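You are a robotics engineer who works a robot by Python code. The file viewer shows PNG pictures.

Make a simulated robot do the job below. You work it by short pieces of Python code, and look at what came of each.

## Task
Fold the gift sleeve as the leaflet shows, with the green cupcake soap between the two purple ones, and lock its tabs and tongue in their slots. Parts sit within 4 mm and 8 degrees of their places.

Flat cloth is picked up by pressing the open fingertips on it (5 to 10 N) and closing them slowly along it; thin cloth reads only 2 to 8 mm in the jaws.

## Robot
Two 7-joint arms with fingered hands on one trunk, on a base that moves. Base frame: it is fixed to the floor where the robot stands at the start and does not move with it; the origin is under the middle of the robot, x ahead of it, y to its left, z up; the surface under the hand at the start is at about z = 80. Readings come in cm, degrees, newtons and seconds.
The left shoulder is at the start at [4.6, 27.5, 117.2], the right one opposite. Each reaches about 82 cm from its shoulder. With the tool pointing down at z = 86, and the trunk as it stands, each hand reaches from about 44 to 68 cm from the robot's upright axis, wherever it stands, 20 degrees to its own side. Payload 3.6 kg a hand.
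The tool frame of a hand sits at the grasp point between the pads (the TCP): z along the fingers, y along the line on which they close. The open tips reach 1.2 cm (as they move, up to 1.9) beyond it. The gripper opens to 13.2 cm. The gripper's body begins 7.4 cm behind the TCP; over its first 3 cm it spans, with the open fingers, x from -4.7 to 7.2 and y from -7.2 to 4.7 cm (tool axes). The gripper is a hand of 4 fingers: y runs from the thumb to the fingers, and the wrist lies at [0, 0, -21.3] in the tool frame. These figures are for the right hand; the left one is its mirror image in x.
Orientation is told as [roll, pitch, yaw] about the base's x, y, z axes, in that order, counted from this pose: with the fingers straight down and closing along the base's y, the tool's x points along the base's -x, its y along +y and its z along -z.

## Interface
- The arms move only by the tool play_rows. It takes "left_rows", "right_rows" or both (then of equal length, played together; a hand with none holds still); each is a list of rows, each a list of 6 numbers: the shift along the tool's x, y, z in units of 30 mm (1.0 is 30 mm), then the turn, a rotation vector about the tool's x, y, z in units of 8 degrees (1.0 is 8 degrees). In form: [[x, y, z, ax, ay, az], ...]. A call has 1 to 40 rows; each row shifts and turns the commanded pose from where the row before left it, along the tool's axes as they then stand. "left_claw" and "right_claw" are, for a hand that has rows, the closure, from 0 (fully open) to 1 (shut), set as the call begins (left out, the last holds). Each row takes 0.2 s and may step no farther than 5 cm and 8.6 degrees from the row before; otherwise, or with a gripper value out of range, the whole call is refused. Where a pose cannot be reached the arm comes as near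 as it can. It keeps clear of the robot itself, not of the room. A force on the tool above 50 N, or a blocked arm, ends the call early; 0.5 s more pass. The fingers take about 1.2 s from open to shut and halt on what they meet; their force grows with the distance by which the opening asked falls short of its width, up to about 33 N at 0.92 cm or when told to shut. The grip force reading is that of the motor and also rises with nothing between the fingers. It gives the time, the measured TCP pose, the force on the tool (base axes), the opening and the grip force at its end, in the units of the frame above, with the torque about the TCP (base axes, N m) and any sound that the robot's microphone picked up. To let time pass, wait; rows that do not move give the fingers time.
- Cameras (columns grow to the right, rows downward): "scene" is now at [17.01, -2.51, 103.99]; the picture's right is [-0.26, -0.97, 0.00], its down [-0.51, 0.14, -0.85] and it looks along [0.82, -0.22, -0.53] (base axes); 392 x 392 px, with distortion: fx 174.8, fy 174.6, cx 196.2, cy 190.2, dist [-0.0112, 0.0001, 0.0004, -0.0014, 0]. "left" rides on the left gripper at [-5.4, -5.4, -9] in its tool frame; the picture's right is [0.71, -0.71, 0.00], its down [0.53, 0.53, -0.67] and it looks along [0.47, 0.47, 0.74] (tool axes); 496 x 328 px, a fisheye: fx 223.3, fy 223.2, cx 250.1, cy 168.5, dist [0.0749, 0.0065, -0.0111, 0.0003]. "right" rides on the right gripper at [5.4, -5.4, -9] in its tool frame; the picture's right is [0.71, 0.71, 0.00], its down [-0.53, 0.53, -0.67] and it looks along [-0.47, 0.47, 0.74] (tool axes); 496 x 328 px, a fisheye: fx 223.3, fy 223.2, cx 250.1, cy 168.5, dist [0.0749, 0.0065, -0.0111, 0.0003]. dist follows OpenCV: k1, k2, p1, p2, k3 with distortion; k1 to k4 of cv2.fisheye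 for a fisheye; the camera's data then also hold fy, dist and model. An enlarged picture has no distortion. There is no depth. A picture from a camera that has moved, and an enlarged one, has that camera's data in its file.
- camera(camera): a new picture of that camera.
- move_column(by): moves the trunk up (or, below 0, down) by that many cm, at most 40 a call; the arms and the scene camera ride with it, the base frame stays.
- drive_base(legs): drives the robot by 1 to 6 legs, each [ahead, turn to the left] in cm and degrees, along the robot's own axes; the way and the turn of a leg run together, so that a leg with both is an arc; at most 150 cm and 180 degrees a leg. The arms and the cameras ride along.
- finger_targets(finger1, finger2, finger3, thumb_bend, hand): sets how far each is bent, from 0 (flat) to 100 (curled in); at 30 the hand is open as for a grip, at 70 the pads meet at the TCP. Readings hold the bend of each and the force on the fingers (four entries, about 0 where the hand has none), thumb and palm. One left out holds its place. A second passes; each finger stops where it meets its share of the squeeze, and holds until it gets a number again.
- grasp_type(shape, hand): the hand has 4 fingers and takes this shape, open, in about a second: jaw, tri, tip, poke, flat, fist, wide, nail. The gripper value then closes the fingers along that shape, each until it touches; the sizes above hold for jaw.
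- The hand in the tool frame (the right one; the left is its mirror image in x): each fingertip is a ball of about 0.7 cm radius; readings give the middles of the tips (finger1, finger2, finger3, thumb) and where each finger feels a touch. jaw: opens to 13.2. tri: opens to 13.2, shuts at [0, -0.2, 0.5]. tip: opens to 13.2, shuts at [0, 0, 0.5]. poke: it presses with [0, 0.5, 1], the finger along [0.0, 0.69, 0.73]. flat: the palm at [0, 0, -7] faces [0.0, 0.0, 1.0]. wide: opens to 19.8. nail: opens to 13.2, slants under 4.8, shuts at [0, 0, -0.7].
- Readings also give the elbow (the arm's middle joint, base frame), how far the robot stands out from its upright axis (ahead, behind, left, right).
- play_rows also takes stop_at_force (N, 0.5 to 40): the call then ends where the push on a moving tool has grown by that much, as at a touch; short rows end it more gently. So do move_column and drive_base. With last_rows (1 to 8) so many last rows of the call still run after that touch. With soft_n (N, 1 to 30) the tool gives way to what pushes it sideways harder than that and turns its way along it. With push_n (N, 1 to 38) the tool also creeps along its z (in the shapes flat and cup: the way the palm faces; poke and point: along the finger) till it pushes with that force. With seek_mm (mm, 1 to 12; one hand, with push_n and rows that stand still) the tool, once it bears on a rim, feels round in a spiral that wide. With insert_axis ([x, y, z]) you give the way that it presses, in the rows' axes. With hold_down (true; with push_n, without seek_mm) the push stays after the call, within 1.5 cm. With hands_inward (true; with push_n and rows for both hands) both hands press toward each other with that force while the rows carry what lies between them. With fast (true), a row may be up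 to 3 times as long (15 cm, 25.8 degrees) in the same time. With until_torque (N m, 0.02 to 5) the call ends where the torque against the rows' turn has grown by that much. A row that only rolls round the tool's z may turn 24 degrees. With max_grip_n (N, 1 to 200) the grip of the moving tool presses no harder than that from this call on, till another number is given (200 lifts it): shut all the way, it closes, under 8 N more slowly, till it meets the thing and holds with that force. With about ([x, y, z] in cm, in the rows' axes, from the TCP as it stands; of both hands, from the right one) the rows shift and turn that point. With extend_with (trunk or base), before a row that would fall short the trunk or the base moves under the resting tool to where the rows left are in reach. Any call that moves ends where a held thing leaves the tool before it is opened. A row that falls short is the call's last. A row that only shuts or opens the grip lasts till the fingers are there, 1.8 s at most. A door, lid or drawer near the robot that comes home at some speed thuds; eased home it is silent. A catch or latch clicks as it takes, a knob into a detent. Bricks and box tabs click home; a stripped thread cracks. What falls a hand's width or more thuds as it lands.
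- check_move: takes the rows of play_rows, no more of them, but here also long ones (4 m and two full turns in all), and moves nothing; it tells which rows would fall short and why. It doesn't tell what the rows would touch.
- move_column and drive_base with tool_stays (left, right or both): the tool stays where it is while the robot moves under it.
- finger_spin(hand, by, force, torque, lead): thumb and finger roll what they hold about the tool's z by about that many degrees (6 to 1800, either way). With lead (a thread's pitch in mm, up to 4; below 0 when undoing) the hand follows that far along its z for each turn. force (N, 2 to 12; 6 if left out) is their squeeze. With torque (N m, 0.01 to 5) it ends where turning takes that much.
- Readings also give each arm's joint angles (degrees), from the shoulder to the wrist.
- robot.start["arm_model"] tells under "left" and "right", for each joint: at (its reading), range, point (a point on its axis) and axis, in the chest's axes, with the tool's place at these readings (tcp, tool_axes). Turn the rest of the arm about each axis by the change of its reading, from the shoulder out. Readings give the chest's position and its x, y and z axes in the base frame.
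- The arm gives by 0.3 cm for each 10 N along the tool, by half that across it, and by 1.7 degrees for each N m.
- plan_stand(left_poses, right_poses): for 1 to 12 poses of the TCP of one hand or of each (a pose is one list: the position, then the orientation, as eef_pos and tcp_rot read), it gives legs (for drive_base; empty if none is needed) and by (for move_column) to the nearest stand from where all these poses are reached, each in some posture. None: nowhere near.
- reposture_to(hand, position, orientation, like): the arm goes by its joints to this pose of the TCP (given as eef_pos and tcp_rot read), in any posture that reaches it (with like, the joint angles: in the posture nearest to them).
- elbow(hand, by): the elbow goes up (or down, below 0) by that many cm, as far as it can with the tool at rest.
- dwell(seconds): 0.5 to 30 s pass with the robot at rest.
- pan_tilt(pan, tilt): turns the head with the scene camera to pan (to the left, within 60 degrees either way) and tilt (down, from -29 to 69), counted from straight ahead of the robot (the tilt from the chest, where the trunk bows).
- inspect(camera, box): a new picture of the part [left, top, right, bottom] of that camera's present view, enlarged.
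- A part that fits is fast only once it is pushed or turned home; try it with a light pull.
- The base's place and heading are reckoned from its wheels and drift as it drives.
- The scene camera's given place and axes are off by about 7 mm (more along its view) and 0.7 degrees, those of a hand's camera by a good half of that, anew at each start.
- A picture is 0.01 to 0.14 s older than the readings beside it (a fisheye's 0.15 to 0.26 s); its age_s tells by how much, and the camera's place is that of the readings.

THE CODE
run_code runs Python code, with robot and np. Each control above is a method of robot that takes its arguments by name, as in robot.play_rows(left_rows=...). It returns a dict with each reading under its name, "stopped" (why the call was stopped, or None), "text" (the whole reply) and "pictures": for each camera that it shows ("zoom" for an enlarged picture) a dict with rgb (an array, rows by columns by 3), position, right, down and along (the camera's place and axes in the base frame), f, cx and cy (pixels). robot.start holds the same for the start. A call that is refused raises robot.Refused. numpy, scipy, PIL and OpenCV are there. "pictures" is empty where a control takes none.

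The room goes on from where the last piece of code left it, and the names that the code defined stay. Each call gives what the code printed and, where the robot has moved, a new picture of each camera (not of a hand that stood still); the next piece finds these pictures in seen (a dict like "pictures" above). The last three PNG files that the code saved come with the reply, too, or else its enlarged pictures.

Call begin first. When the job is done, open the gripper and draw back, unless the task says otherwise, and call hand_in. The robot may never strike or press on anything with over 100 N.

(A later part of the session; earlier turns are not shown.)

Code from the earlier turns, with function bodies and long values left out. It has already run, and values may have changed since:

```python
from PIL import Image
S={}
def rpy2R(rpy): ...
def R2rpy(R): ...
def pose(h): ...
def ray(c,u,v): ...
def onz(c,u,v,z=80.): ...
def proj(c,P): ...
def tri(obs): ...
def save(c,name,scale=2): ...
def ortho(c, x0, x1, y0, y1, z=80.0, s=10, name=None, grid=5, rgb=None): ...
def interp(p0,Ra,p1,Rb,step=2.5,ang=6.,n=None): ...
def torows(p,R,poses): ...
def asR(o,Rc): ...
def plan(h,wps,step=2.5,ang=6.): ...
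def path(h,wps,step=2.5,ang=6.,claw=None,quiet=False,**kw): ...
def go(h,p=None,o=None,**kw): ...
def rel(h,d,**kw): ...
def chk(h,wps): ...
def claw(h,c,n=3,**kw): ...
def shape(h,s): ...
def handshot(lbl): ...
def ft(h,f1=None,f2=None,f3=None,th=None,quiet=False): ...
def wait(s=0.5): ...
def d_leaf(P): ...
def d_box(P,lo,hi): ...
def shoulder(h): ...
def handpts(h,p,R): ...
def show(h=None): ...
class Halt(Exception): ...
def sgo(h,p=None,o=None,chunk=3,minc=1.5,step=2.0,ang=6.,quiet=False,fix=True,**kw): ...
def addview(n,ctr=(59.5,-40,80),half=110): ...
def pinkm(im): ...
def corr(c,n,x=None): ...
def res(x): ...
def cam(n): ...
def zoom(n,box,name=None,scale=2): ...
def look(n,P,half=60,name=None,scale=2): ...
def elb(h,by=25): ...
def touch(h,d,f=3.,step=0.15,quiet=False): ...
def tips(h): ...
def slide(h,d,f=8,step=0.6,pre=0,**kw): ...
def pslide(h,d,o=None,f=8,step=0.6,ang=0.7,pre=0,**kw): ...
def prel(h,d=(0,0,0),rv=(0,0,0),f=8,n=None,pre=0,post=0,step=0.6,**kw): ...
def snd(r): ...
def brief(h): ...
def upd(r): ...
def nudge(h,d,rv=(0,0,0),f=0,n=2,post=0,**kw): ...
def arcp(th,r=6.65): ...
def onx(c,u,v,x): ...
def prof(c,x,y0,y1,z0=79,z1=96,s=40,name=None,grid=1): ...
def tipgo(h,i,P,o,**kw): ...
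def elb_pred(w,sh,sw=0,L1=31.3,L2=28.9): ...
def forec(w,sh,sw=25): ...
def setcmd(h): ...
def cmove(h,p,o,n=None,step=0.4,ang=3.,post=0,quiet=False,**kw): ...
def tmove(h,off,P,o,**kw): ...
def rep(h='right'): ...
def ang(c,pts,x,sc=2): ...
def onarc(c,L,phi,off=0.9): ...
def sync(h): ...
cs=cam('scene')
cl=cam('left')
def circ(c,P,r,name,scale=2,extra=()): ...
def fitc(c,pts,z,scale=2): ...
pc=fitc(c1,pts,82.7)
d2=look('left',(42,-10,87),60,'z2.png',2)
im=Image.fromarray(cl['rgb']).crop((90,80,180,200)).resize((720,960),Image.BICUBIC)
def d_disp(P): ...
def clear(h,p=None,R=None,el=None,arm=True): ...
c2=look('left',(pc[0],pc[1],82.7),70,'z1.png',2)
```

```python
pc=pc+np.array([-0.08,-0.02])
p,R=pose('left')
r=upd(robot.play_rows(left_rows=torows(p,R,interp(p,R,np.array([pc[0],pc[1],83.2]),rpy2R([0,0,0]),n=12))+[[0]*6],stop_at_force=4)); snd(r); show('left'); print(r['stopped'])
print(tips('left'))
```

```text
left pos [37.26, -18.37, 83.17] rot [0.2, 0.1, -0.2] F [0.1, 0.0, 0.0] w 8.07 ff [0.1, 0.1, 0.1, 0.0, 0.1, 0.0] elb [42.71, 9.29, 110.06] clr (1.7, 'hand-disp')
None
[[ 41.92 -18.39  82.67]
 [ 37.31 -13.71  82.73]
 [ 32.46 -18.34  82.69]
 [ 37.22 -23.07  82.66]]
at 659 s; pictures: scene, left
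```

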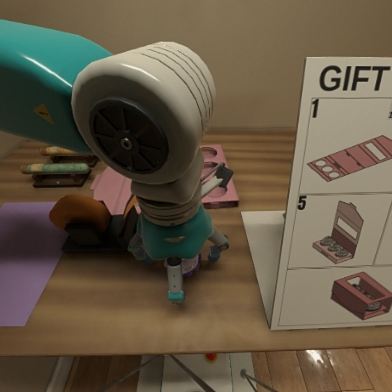

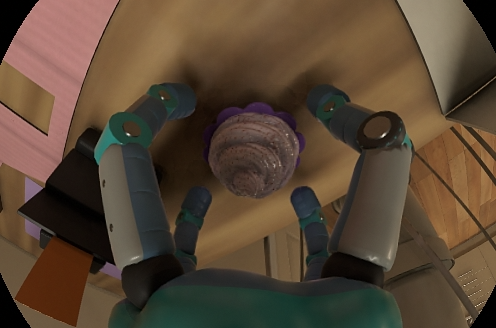

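```python
r=claw('left',1.0,n=8,max_grip_n=5)
print(r['text'][:1500])
print(tips('left'))
look('left',(pc[0],pc[1],82.7),90,'z1.png',2);
```

```text
left pos [37.26, -18.34, 83.3] rot [0.2, 0.0, -0.2] F [0.3, 0.3, 1.0] w 5.39 ff [3.7, 3.8, 3.2, 0.0, 3.7, 0.0] elb [42.38, 9.69, 109.89] clr (1.7, 'hand-disp')
time: 662.2
left_eef_pos: [37.26, -18.34, 83.3]
left_tcp_rot: [0.2, 0.0, -0.2]
left_contact_force: [0.3, 0.3, 1.0]
left_mean force: [0.11, 0.17, 0.5]
left_torque: [-0.01, -0.01, -0.02]
left_grip_width: 5.39
left_grip_force: 4.7
left_shape: jaw
left_bend: [54.0, 54.0, 54.0, 54.0]
left_finger forces: [3.7, 3.8, 3.2, 0.0, 3.7, 0.0]
left_fingertips: [[-3.45, -0.04, 0.44], [-0.09, 3.4, 0.51], [3.33, 0.0, 0.53], [-0.06, -3.28, 0.48]]
left_touch: [[-2.88, -0.09, 0.74], [-0.12, 2.92, 0.71], [2.8, 0.11, 0.77], [0.16, -2.84, 0.7]]
left_joint angles: [64.2, 19.4, -88.1, 108.8, -119.1, 82.3, 15.7]
left_elbow: [42.38, 9.69, 109.89]
right_eef_pos: [56.13, -47.98, 117.96]
right_tcp_rot: [-0.1, 0.1, 0.1]
right_contact_force: [0.0, 0.2, 0.4]
right_mean force: [-0.16, -0.15, -0.02]
right_torque: [0.0, -0.02, -0.01]
right_grip_width: 13.21
right_grip_force: 0.1
right_shape: jaw
right_bend: [30.0, 30.0, 30.0, 30.0]
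right_finger forces: [0.1, 0.0, 0.0, 0.0, 0.1, 0.0]
right_fingertips: [[7.31, 0.03, 0.5], [0.02, 7.23, 0.42], [-7.31, -0.05, 0.49], [-0.02, -7.28, 0.5]]
right_joint angles: [127.9, 62.5, -119.9, 92.9, 128.6, -76.8, -53.1]
right_elbow: [31.9, -63.36, 144.21]
left joints allow a turn about the tool's z of: [200.0, -190.0]
trunk travel left (down, up): [-50.3, 17.3]
robot x, y, heading: [9.75, -19.87, -1.4]
stands out: [55.4, 25.9, 36.5, 50.7]
chest position: [9.94, -19.85, 122.57]
chest axes: [[0.9996, -0.027, -0.0105], [0.027, 0.9996, 0.0], [0.0105, -0.0003, 0.9999]]
head pan, tilt: [0
[[ 40.71 -18.39  82.86]
 [ 37.36 -14.94  82.8 ]
 [ 33.93 -18.33  82.77]
 [ 37.31 -21.62  82.81]]
at 662 s; pictures: scene, left, z1.png
```

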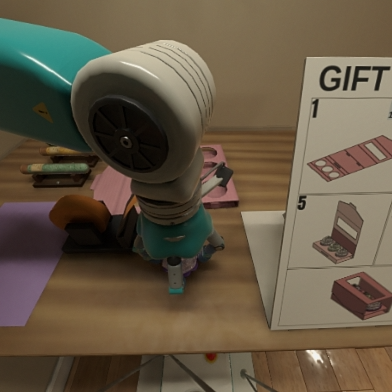

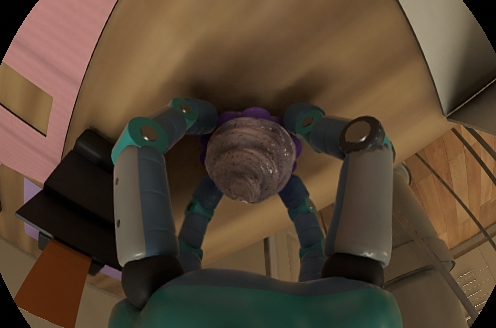

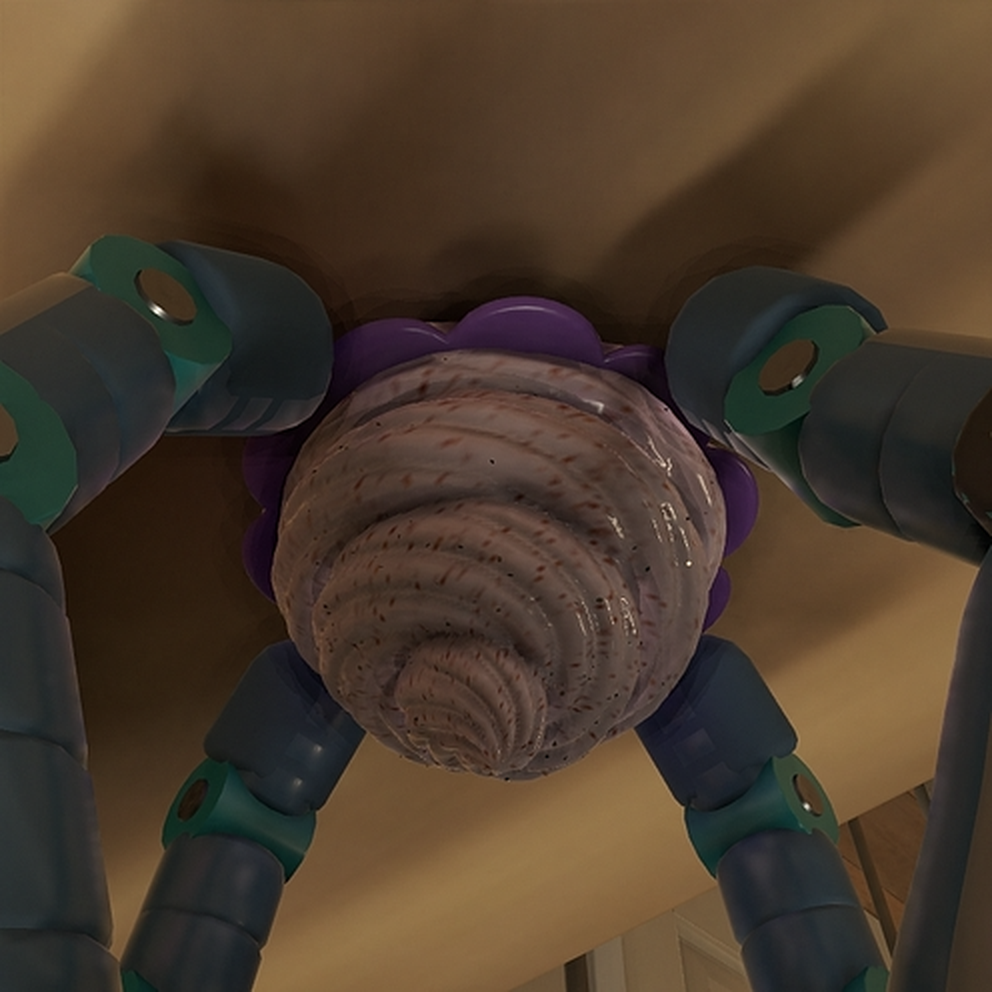

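```python
setcmd('left')
cmove('left',(37.26,-18.34,84.8),(0,0,0),step=0.3,post=4)
print(S['left_mean force'],S['left_grip_width'],S['left_fingertips'])
look('left',(pc[0],pc[1],84.2),90,'z1.png',2);
```

```text
l p [37.27, -18.32, 84.74] F [0.2, -0.4, -0.6] ff [4.0, 4.0, 3.2, 0.0, 2.3, 0.0] touch [[-2.84, -0.19, 1.03], [-0.17, 2.89, 1.08], [2.71, 0.09, 1.0], [0.14, -2.39, 0.65]] | other F [0.0, -1.0, 1.2]
[-0.25, -0.34, -0.46] 4.73 [[-2.88, 0.02, 0.52], [0.01, 3.02, 0.56], [2.91, 0.03, 0.47], [-0.01, -2.86, 0.5]]
at 664 s; pictures: scene, left, z1.png
```

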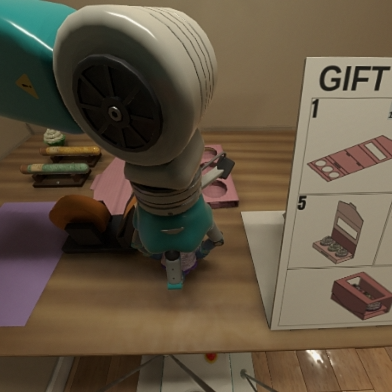

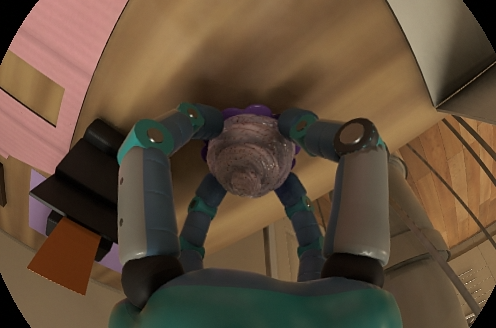

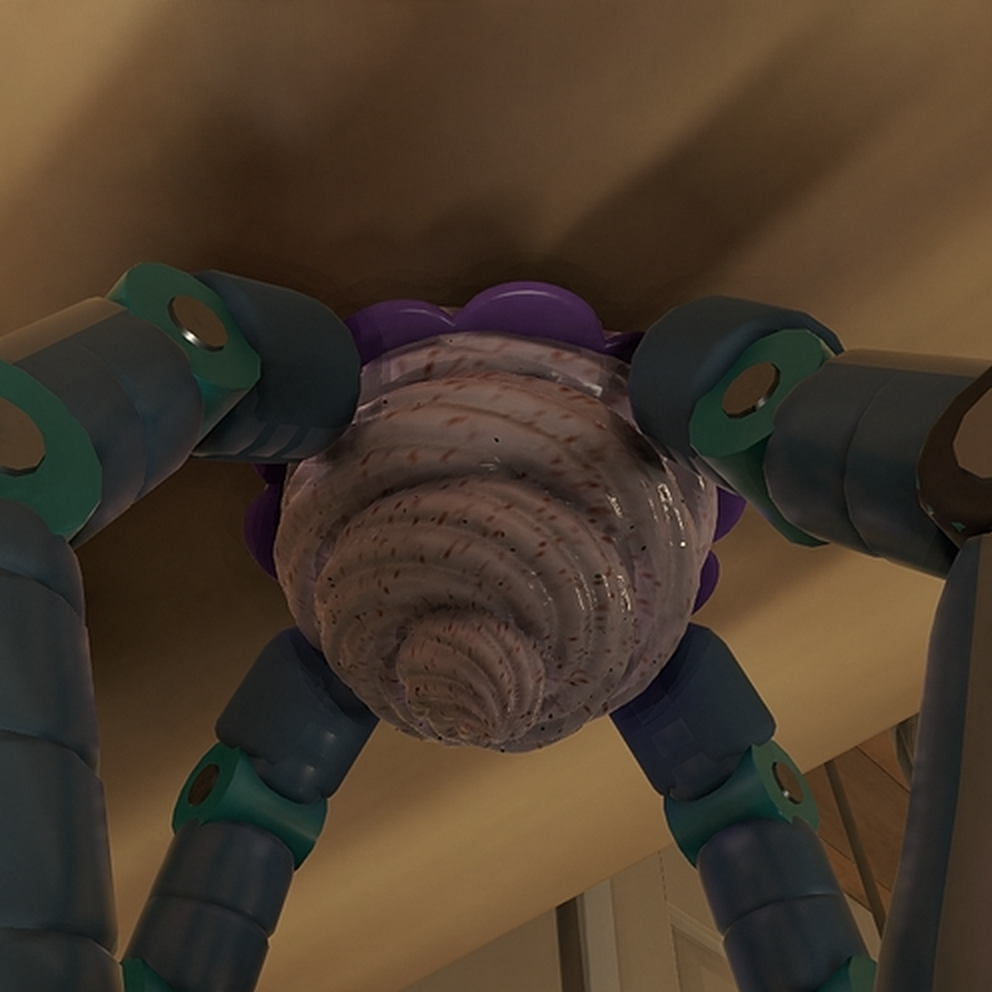

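```python
r=touch('left',(0,0,-1.6),f=2.0,step=0.1); print(r['stopped'])
claw('left',0.38,n=5)
p,R=pose('left')
setcmd('left'); cmove('left',(37.26,-18.35,82.7),(0,0,0),step=0.3,post=2,stop_at_force=4)
print(tips('left'))
look('left',(pc[0],pc[1],82.7),90,'z1.png',2);
```

```text
left pos [37.18, -18.4, 83.68] rot [0.2, 0.0, -0.2] F [0.5, -0.3, 0.8] w 4.73 ff [4.3, 4.0, 3.7, 0.1, 2.6, 0.0] elb [42.48, 9.81, 110.14] clr (1.8, 'hand-disp')
STOPPED stopped in row 12 (left hand): the force on the tool changed by as much as was asked; the commanded pose now lies on the row's line, as far along as the tool got
stopped in row 12 (left hand): the force on the tool changed by as much as was asked; the commanded pose now lies on the row's line, as far along as the tool got
left pos [37.17, -18.39, 83.64] rot [0.2, 0.0, -0.2] F [0.5, 1.0, -0.1] w 8.17 ff [0.1, 0.1, 0.1, 0.0, 0.1, 0.0] elb [42.51, 9.32, 110.29] clr (1.8, 'hand-disp')
l p [37.4, -18.3, 82.75] F [0.0, -0.3, -0.1] ff [0.1, 0.1, 0.1, 0.0, 0.0, 0.0] touch None | other F [0.4, 0.3, 0.3]
[[ 42.08 -18.27  82.26]
 [ 37.37 -13.48  82.24]
 [ 32.53 -18.34  82.2 ]
 [ 37.37 -23.05  82.26]]
at 670 s; pictures: scene, left, z1.png
```

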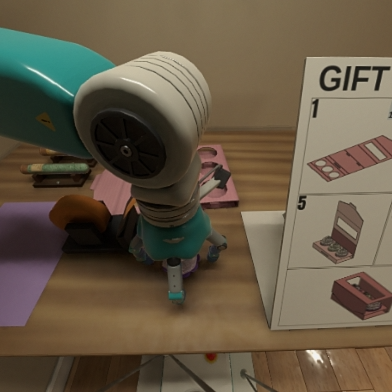

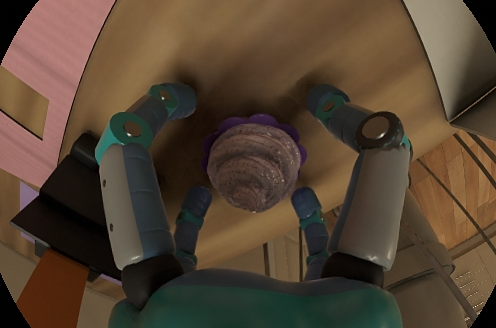

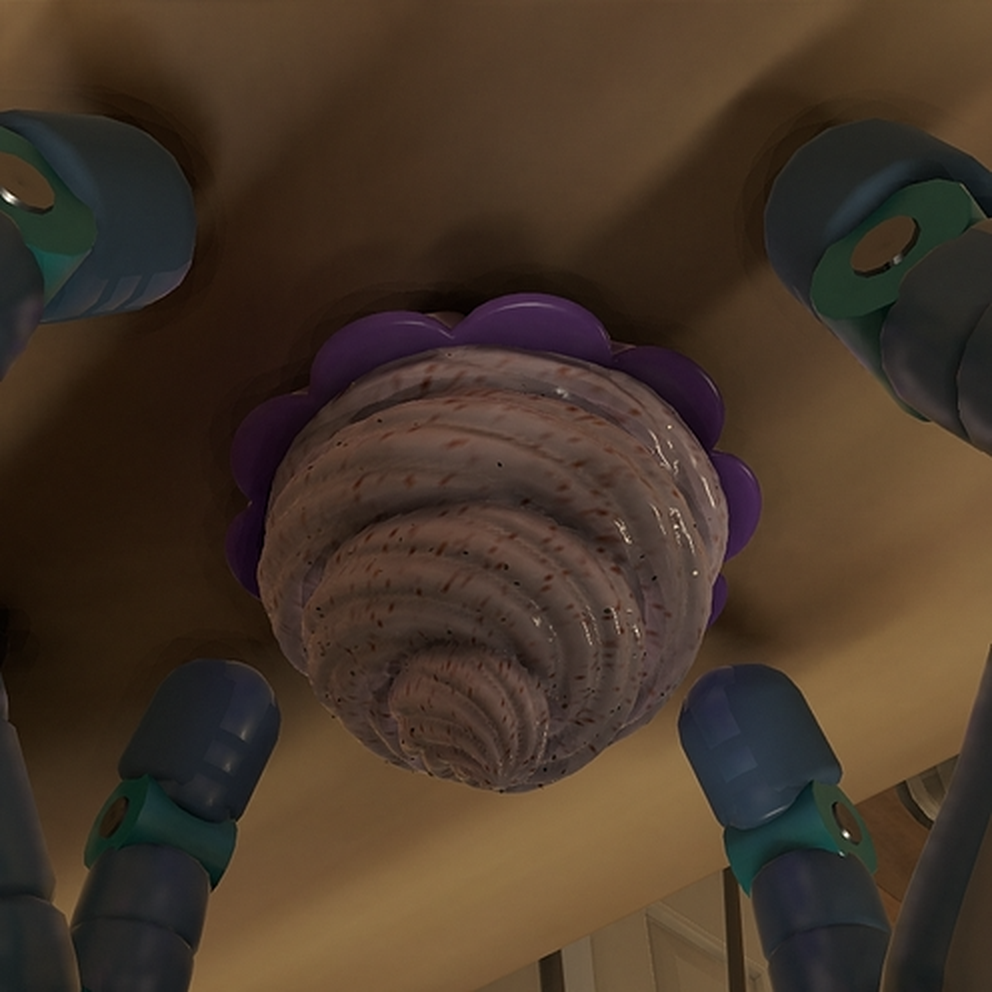

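```python
cmove('left',(37.15,-18.37,82.75),(0,0,0),step=0.3,post=1)
r=claw('left',1.0,n=8,max_grip_n=4); brief('left'); print(S['left_fingertips'])
cmove('left',(37.15,-18.37,84.5),(0,0,0),step=0.3,post=4)
print(S['left_mean force'],S['left_grip_width'],S['left_fingertips'])
look('left',(pc[0],pc[1],84.2),90,'z1.png',2);
```

```text
l p [37.19, -18.18, 82.72] F [0.1, 1.2, -0.3] ff [0.1, 0.1, 0.0, 0.0, 0.0, 0.1] touch None | other F [0.0, 0.5, 0.0]
left pos [37.19, -18.18, 82.7] rot [-0.4, 0.1, 0.3] F [-0.8, 0.1, 0.6] w 4.87 ff [3.0, 3.4, 3.0, 0.0, 3.6, 0.0] elb [42.22, 10.03, 109.46] clr (1.6, 'hand-disp')
l p [37.19, -18.18, 82.7] F [-0.8, 0.1, 0.6] ff [3.0, 3.4, 3.0, 0.0, 3.6, 0.0] touch [[-2.65, -0.01, 0.27], [0.02, 2.9, 0.25], [2.73, -0.01, 0.33], [0.07, -2.7, 0.06]] | other F [0.3, 0.2, 0.3]
[[-3.16, 0.05, 0.52], [-0.11, 3.32, 0.43], [3.15, -0.01, 0.49], [0.02, -2.91, 0.52]]
l p [37.29, -18.16, 84.52] F [0.1, -0.5, -0.6] ff [3.2, 3.4, 3.1, 0.0, 3.5, 0.1] touch [[-2.65, -0.01, 0.24], [-0.01, 2.89, 0.29], [2.71, -0.01, 0.29], [-0.02, -2.64, 0.11]] | other F [-0.8, 0.0, -0.3]
[0.42, -0.14, -0.47] 4.87 [[-3.16, 0.05, 0.52], [-0.11, 3.32, 0.43], [3.15, -0.01, 0.49], [0.02, -2.91, 0.52]]
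at 676 s; pictures: scene, left, z1.png
```

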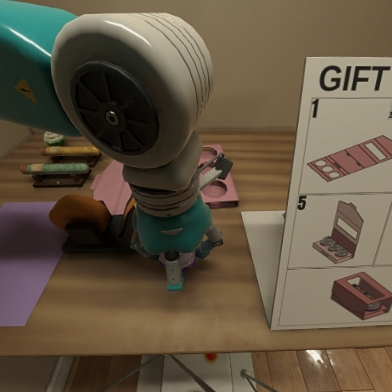

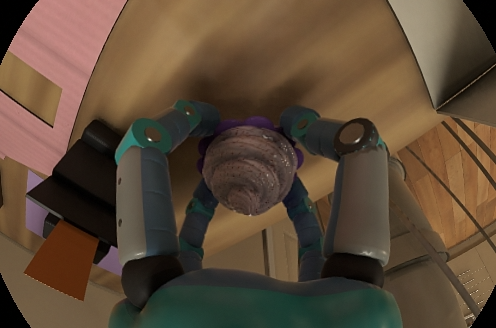

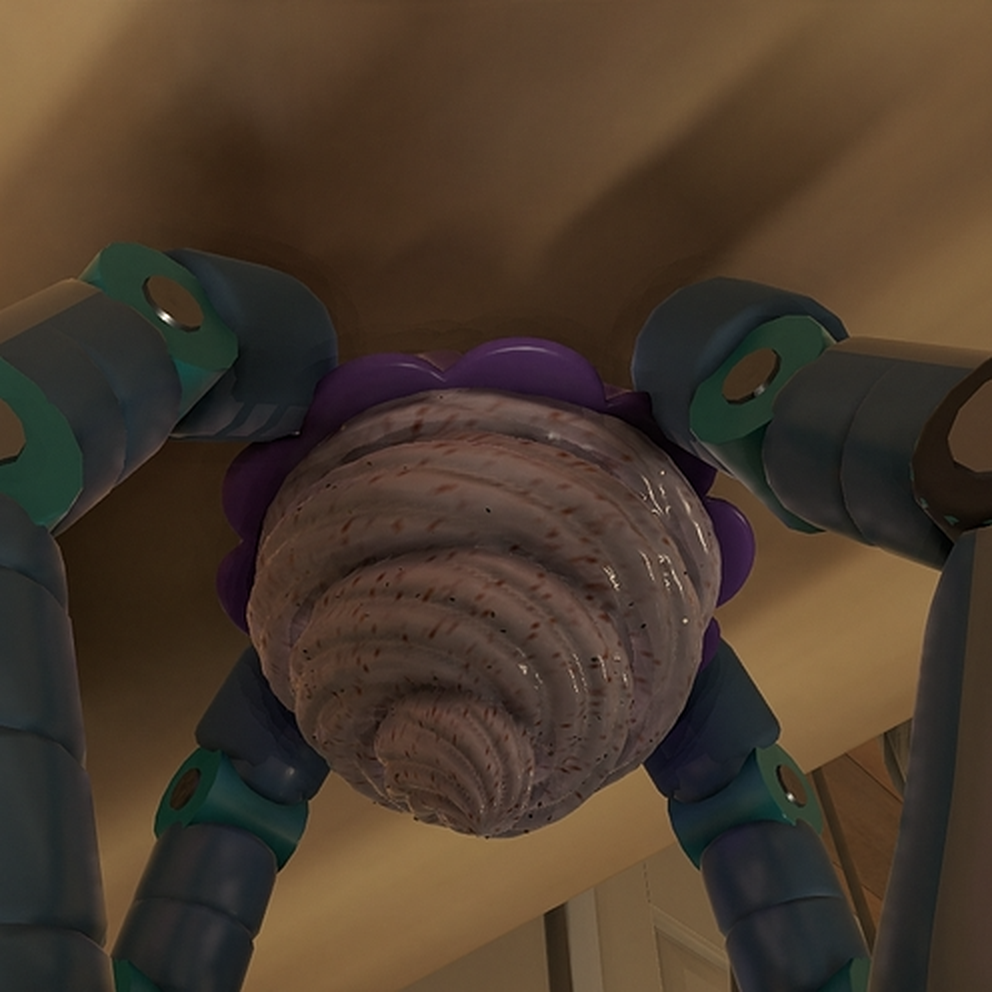

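```python
sgo('left',(37.0,-18.8,93),(0,0,0),step=1.5)
sgo('left',(45,-20.5,96),(0,0,0),step=1.5)
sgo('left',(52.5,-23.5,96),(0,0,20),step=1.5)
sgo('left',(52.5,-24.9,92),(0,0,45),step=1.5); brief('left')
c3=look('left',(54,-24.9,82.3),70,'z1.png',2)
circ(c3,(52.5,-24.9,82.3),2.85,'z1.png',extra=[((59.35,-24.65,82.3),2.85,(255,255,0))])
c4=look('scene',(52.5,-24.9,85),40,'z2.png',2)
circ(c4,(52.5,-24.9,82.3),2.85,'z2.png',extra=[((59.35,-24.65,82.3),2.85,(255,255,0))])
```

```text
left pos [37.06, -18.78, 93.07] rot [-0.1, 0.1, 0.0] F [0.7, 0.1, -0.5] w 4.78 ff [2.6, 3.4, 2.7, 0.0, 2.8, 0.0] elb [44.51, 9.17, 115.17] clr (3.7, 'hand-leaf')
left pos [44.99, -20.8, 95.84] rot [-0.1, 0.0, 0.0] F [0.1, -0.3, -0.4] w 4.75 ff [2.2, 3.1, 2.4, 0.0, 2.5, 0.1] elb [45.19, 8.5, 117.85] clr (4.1, 'hand-disp')
left pos [52.29, -23.36, 95.92] rot [0.0, -0.2, 20.3] F [-0.6, 0.5, -0.1] w 4.76 ff [2.2, 3.0, 2.3, 0.0, 2.4, 0.0] elb [45.37, 4.7, 118.3] clr (6.2, 'hand-leaf')
left pos [52.52, -24.96, 91.94] rot [-0.2, 0.0, 45.1] F [0.7, -0.4, -0.6] w 4.72 ff [2.1, 3.0, 2.4, 0.0, 2.3, 0.1] elb [44.34, 2.82, 116.29] clr (5.5, 'hand-leaf')
l p [52.52, -24.96, 91.94] F [0.7, -0.4, -0.6] ff [2.1, 3.0, 2.4, 0.0, 2.3, 0.1] touch [[-2.59, -0.04, 0.3], [-0.01, 2.67, 0.24], [2.59, -0.02, 0.18], [0.01, -2.64, -0.11]] | other F [0.3, 0.0, -0.1]
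at 690 s; pictures: scene, left, z1.png, z2.png
```

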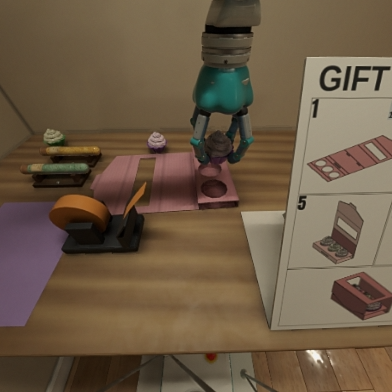

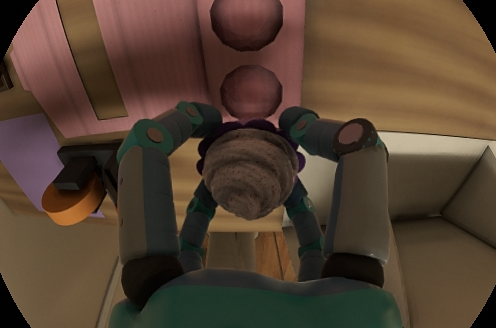

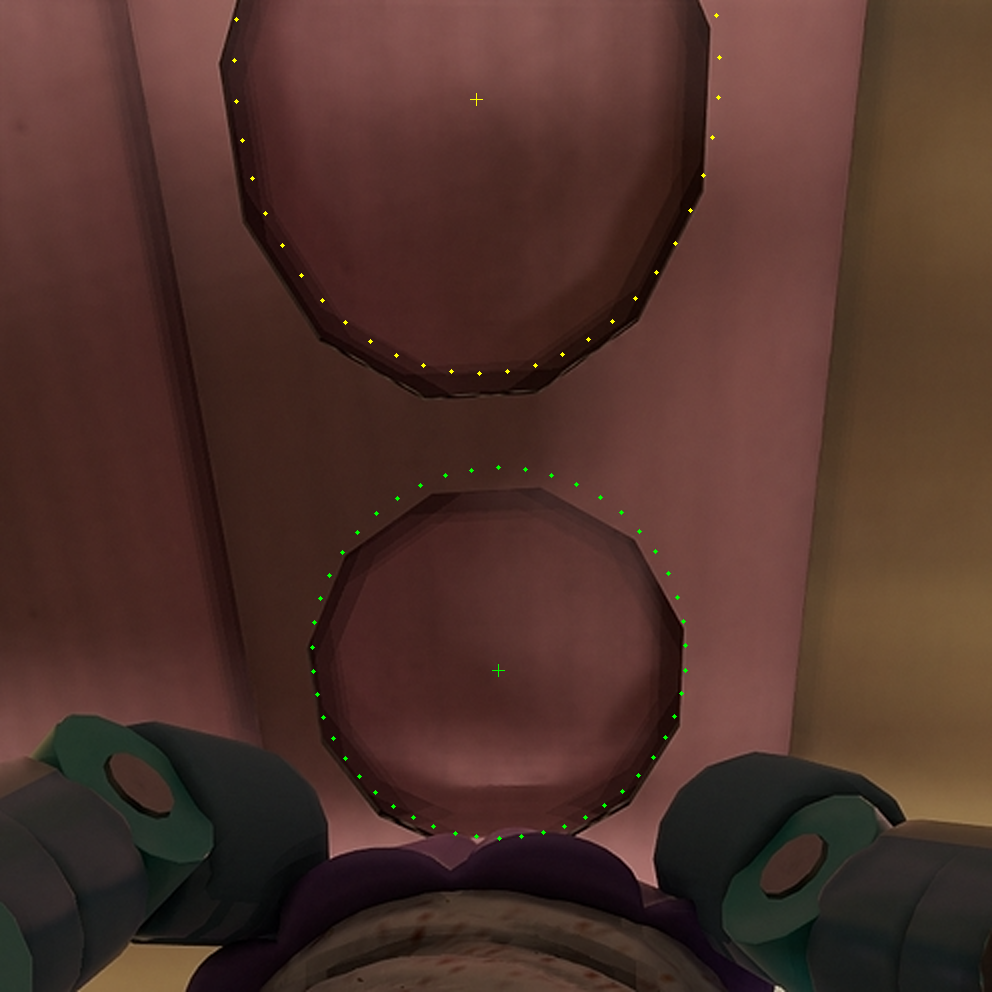

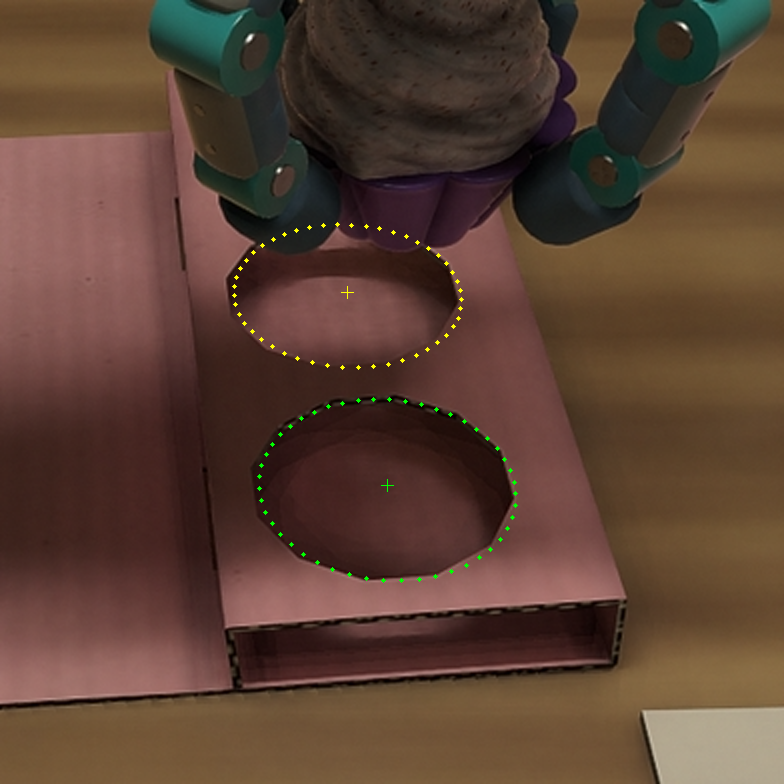

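```python
h1=fitc(c3,[(432,492),(540,487),(635,540),(684,630),(680,728),(634,802),(378,815),(322,742),(309,649),(345,552)],82.3)
h2=fitc(c3,[(219,65),(243,220),(322,341),(423,398),(537,394),(638,321),(704,189),(710,28)],82.3)
tgt=np.array([52.33,-24.85])
sgo('left',(tgt[0],tgt[1],86.5),(0,0,45),step=1.0)
look('scene',(52.5,-24.9,84),30,'z1.png',2)
r=touch('left',(0,0,-3.1),f=2.0,step=0.15); brief('left'); print(tips('left'))
look('scene',(52.5,-24.9,84),30,'z2.png',2);
```

```text
centre [ 52.23 -24.89] r 2.94 res [ 0.01 -0.01 -0.02 -0.01  0.01  0.02 -0.01 -0.01 -0.02  0.04]
centre [ 59.08 -24.54] r 2.95 res [ 0.01  0.   -0.01 -0.01  0.01  0.    0.   -0.01]
left pos [52.41, -24.8, 86.44] rot [-0.2, 0.1, 44.9] F [0.3, 0.2, -0.1] w 4.71 ff [2.2, 2.7, 2.3, 0.0, 2.3, 0.0] elb [43.43, 2.54, 113.27] clr (5.5, 'fore-leaf')
left pos [52.24, -24.8, 83.63] rot [-0.2, 0.1, 44.9] F [0.0, 1.0, 0.0] w 4.64 ff [1.9, 3.3, 2.5, 0.0, 2.6, 0.0] elb [42.37, 2.19, 111.76] clr (5.5, 'hand-leaf')
STOPPED stopped in row 21 (left hand): the force on the tool changed by as much as was asked; the commanded pose now lies on the row's line, as far along as the tool got
l p [52.24, -24.8, 83.63] F [0.0, 1.0, 0.0] ff [1.9, 3.3, 2.5, 0.0, 2.6, 0.0] touch [[-2.61, 0.05, 0.32], [0.05, 2.67, 0.39], [2.61, 0.13, 0.4], [0.05, -2.67, -0.06]] | other F [0.9, -0.9, 0.0]
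[[ 54.35 -22.7   83.14]
 [ 50.04 -22.65  83.22]
 [ 50.09 -26.88  83.14]
 [ 54.32 -26.76  83.15]]
at 698 s; pictures: scene, left, z1.png, z2.png
```

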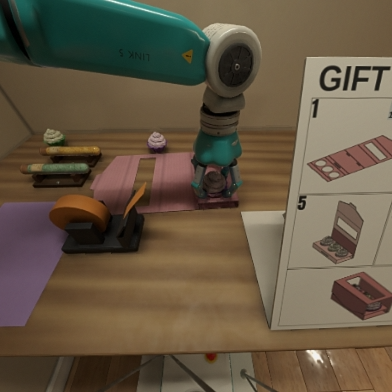

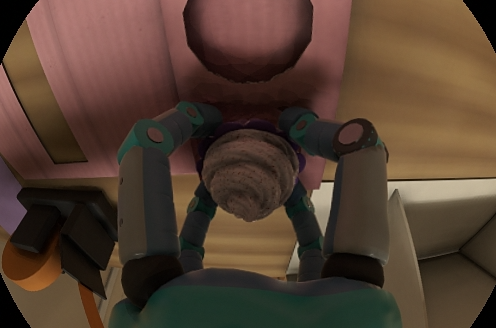

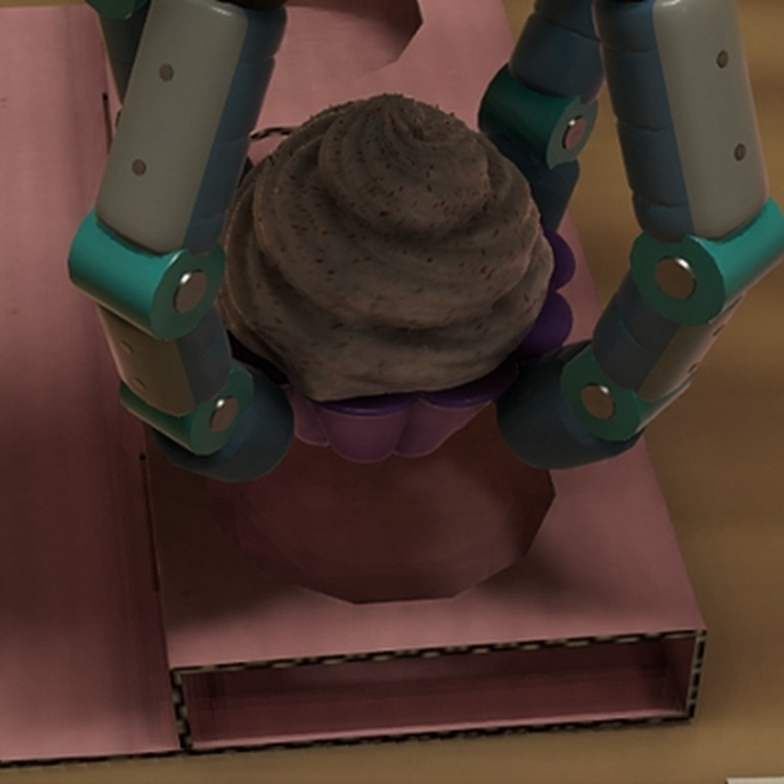

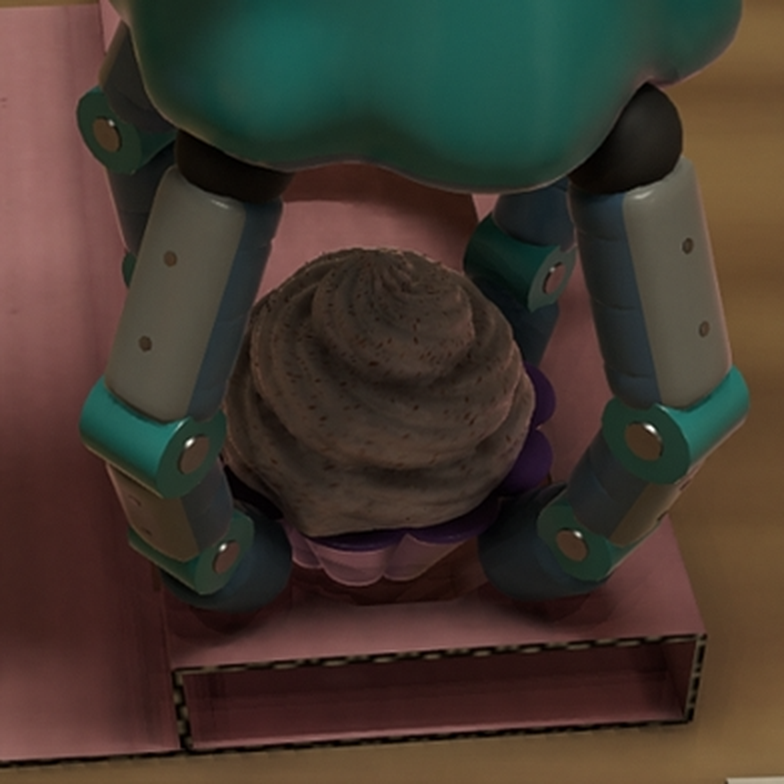

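```python
for c in (0.62,0.585,0.55,0.47):
    claw('left',c,n=2)
print(S['left_touch'] if 'left_touch' in S else None)
sgo('left',(52.3,-24.85,92),(0,0,45),step=1.0)
c3=look('left',(54,-24.9,82.3),70,'z1.png',2)
circ(c3,(52.25,-24.87,82.8),2.95,'z1.png',extra=[((59.1,-24.55,82.3),2.9,(255,255,0))])
c4=look('scene',(52.5,-24.9,83),30,'z2.png',2)
```

```text
left pos [52.24, -24.75, 83.61] rot [-0.2, 0.1, 44.9] F [0.4, -1.3, 1.4] w 4.95 ff [0.2, 1.3, 1.8, 0.1, 0.6, 0.0] elb [42.37, 2.19, 111.76] clr (5.5, 'hand-leaf')
left pos [52.2, -24.63, 83.62] rot [-0.2, 0.1, 44.9] F [0.9, 0.0, 2.5] w 5.66 ff [0.0, 1.6, 1.5, 0.0, 0.2, 0.0] elb [42.74, 1.93, 111.65] clr (5.6, 'hand-leaf')
left pos [52.2, -24.63, 83.61] rot [-0.1, 0.1, 44.9] F [0.3, -0.1, 1.5] w 5.92 ff [0.1, 1.7, 0.8, 0.1, 0.0, 0.1] elb [42.74, 1.93, 111.65] clr (5.6, 'hand-leaf')
left pos [52.18, -24.66, 83.62] rot [-0.2, 0.1, 44.9] F [-0.1, 0.0, 2.9] w 7.2 ff [0.1, 0.0, 2.7, 0.0, 0.0, 0.0] elb [42.74, 1.93, 111.65] clr (5.5, 'hand-leaf')
[None, None, [4.61, -0.01, 1.31], None]
left pos [52.31, -24.9, 92.03] rot [0.2, -0.3, 45.1] F [0.1, 0.6, 0.0] w 6.96 ff [0.0, 0.0, 0.0, 0.0, 0.1, 0.1] elb [44.45, 2.69, 116.5] clr (5.3, 'hand-leaf')
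at 705 s; pictures: scene, left, z1.png, z2.png
```

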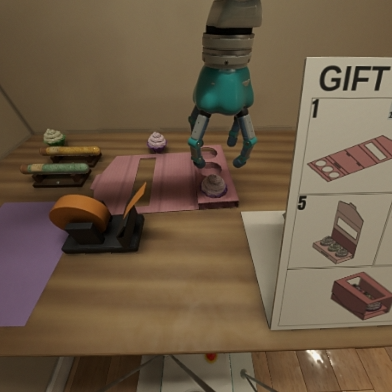

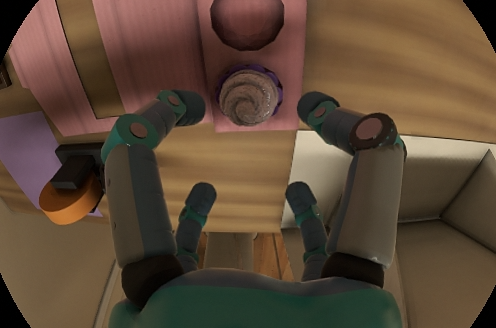

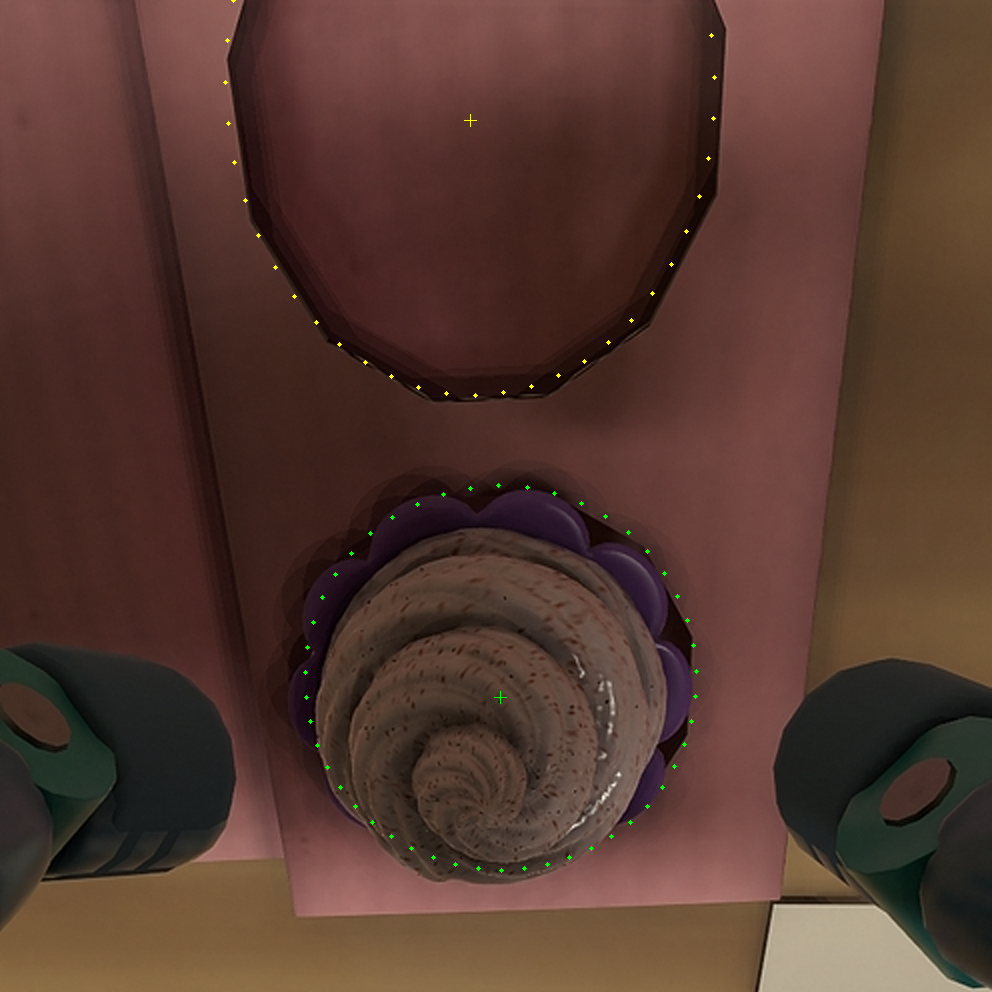

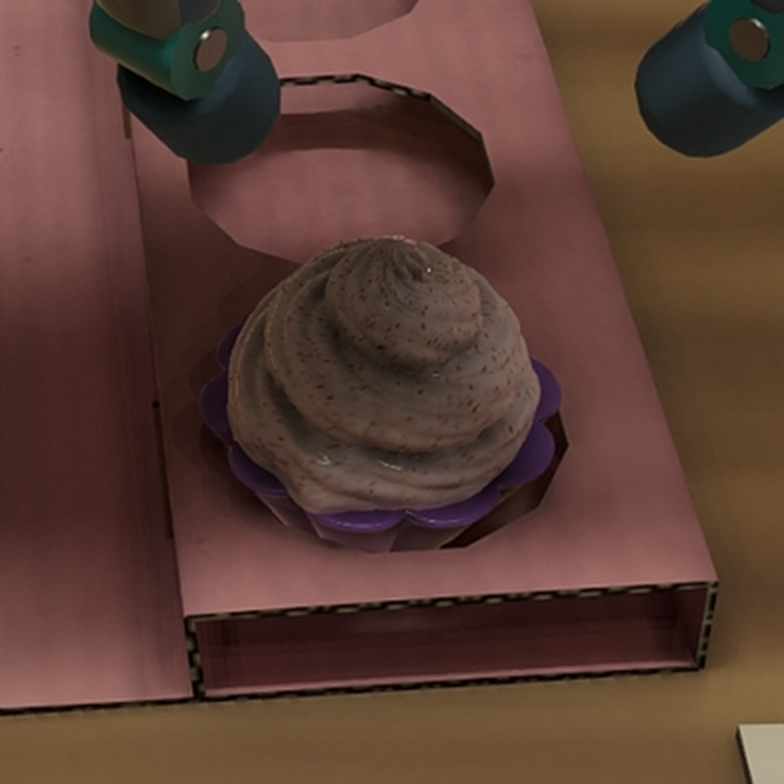

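```python
h2=fitc(c3,[(227,63),(250,219),(328,342),(431,401),(546,398),(650,325),(717,194),(725,30)],82.3)
s1=fitc(c3,[(415,499),(535,490),(640,556),(692,690),(657,795),(289,700),(308,595),(342,805)],82.8)
print('near hole by pitch',h2-6.87*np.array([np.cos(np.radians(2.6)),np.sin(np.radians(2.6))]))
for uv in [(295,916),(779,902),(884,2),(134,2)]: print(onz(c3,uv[0]/2,uv[1]/2,82.3))
```

```text
centre [ 59.03 -24.65] r 2.99 res [ 0.    0.   -0.   -0.01  0.01  0.01  0.   -0.01]
centre [ 52.19 -24.73] r 3.03 res [-0.   -0.   -0.04  0.01  0.03  0.04  0.02 -0.07]
near hole by pitch [ 52.16 -24.96]
[ 48.09 -21.23  82.3 ]
[ 48.37 -29.69  82.3 ]
[ 60.12 -29.29  82.3 ]
[ 60.19 -20.74  82.3 ]
at 705 s; pictures: none, as the robot has not moved
```

```python
sgo('left',(52.17,-25.0,83.9),(0,0,45),step=1.0)
r=claw('left',1.0,n=7,max_grip_n=3); brief('left'); print(S['left_fingertips']); print(tips('left').mean(0))
claw('left',0.47,n=4)
sgo('left',(52.3,-24.85,92),(0,0,45),step=1.0)
c3=look('left',(54,-24.9,82.3),70,'z1.png',2)
circ(c3,(52.16,-24.96,82.8),2.95,'z1.png',extra=[((59.03,-24.65,82.3),2.95,(255,255,0))])
c4=look('scene',(52.5,-24.9,83),30,'z2.png',2)
```

```text
left pos [52.06, -24.91, 84.04] rot [-0.5, 0.4, 45.0] F [0.0, 0.4, -0.5] w 6.96 ff [0.1, 0.1, 0.0, 0.0, 0.0, 0.0] elb [42.85, 2.12, 111.97] clr (5.3, 'hand-leaf')
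left pos [52.1, -24.89, 84.02] rot [-0.4, 0.3, 44.9] F [0.4, -0.6, 1.1] w 4.44 ff [4.4, 3.0, 3.6, 0.0, 3.4, 0.0] elb [42.85, 2.03, 112.13] clr (5.3, 'hand-leaf')
l p [52.1, -24.89, 84.02] F [0.4, -0.6, 1.1] ff [4.4, 3.0, 3.6, 0.0, 3.4, 0.0] touch [[-2.77, 0.04, 0.88], [-0.13, 2.6, 0.94], [2.35, 0.12, 0.89], [-0.03, -2.37, 0.58]] | other F [0.1, -1.0, -0.8]
[[-3.13, -0.03, 0.48], [0.03, 2.92, 0.49], [2.73, -0.01, 0.49], [-0.04, -2.91, 0.62]]
[ 52.18 -24.83  83.5 ]
left pos [52.02, -24.89, 83.92] rot [-0.3, 0.3, 45.0] F [-0.5, 1.0, 0.5] w 6.99 ff [0.0, 0.1, 0.0, 0.0, 0.0, 0.1] elb [42.84, 1.77, 112.08] clr (5.3, 'hand-leaf')
left pos [52.3, -24.87, 91.97] rot [-0.1, -0.1, 45.0] F [-0.3, 0.3, -0.7] w 6.99 ff [0.1, 0.0, 0.0, 0.0, 0.0, 0.0] elb [44.48, 2.97, 116.37] clr (5.3, 'hand-leaf')
at 717 s; pictures: scene, z1.png, z2.png
```

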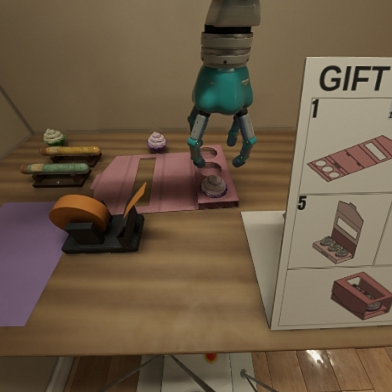

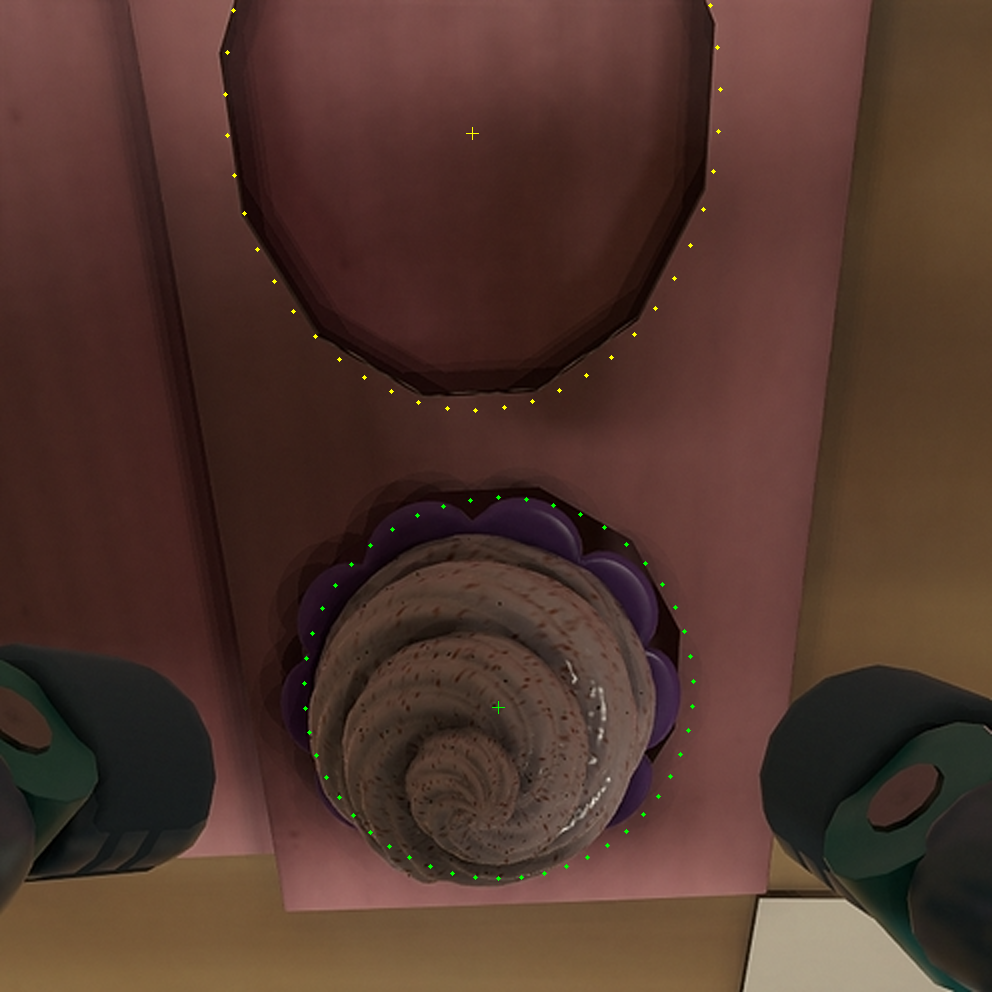

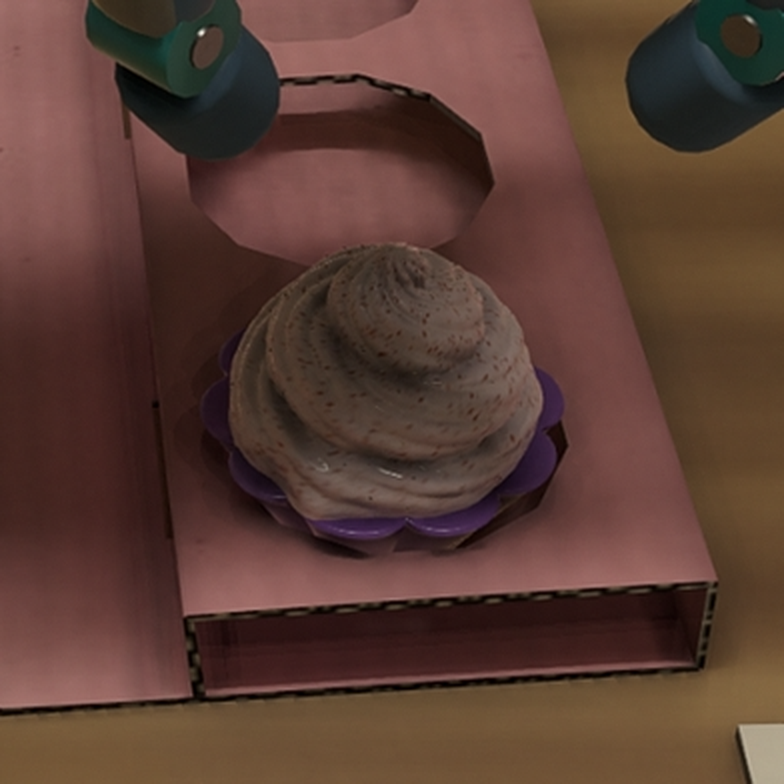

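```python
sgo('left',(56,-18,100),(0,0,45))
claw('left',0.0)
sgo('left',(62,-2,103),(0,0,45))
print('shoulders',shoulder('left'),shoulder('right'))
g1=look('left',(74,21,83),42,'z1.png',2)
p1=look('left',(71.9,-10.2,83),42,'z2.png',2)
g0=look('scene',(74,21,83),33,'z3.png',2)
```

```text
left pos [56.0, -18.05, 100.11] rot [-0.1, -0.1, 45.0] F [-1.1, -1.0, 0.2] w 6.99 ff [0.1, 0.0, 0.1, 0.0, 0.1, 0.0] elb [45.6, 8.96, 120.64] clr (10.6, 'hand-disp')
left pos [56.0, -18.05, 100.1] rot [-0.1, -0.1, 45.0] F [-0.3, -0.5, -0.4] w 13.15 ff [0.1, 0.0, 0.1, 0.1, 0.1, 0.0] elb [45.35, 8.79, 120.45] clr (8.9, 'hand-disp')
left pos [62.01, -2.02, 102.9] rot [0.4, 0.4, 45.1] F [-0.4, 0.1, 0.2] w 13.15 ff [0.0, 0.0, 0.1, 0.0, 0.0, 0.0] elb [43.36, 20.05, 122.26] clr (11.6, 'upper-wall')
shoulders [ 14.43   7.89 124.92] [ 12.93 -47.49 124.9 ]
at 723 s; pictures: scene, left, z1.png, z2.png, z3.png
```

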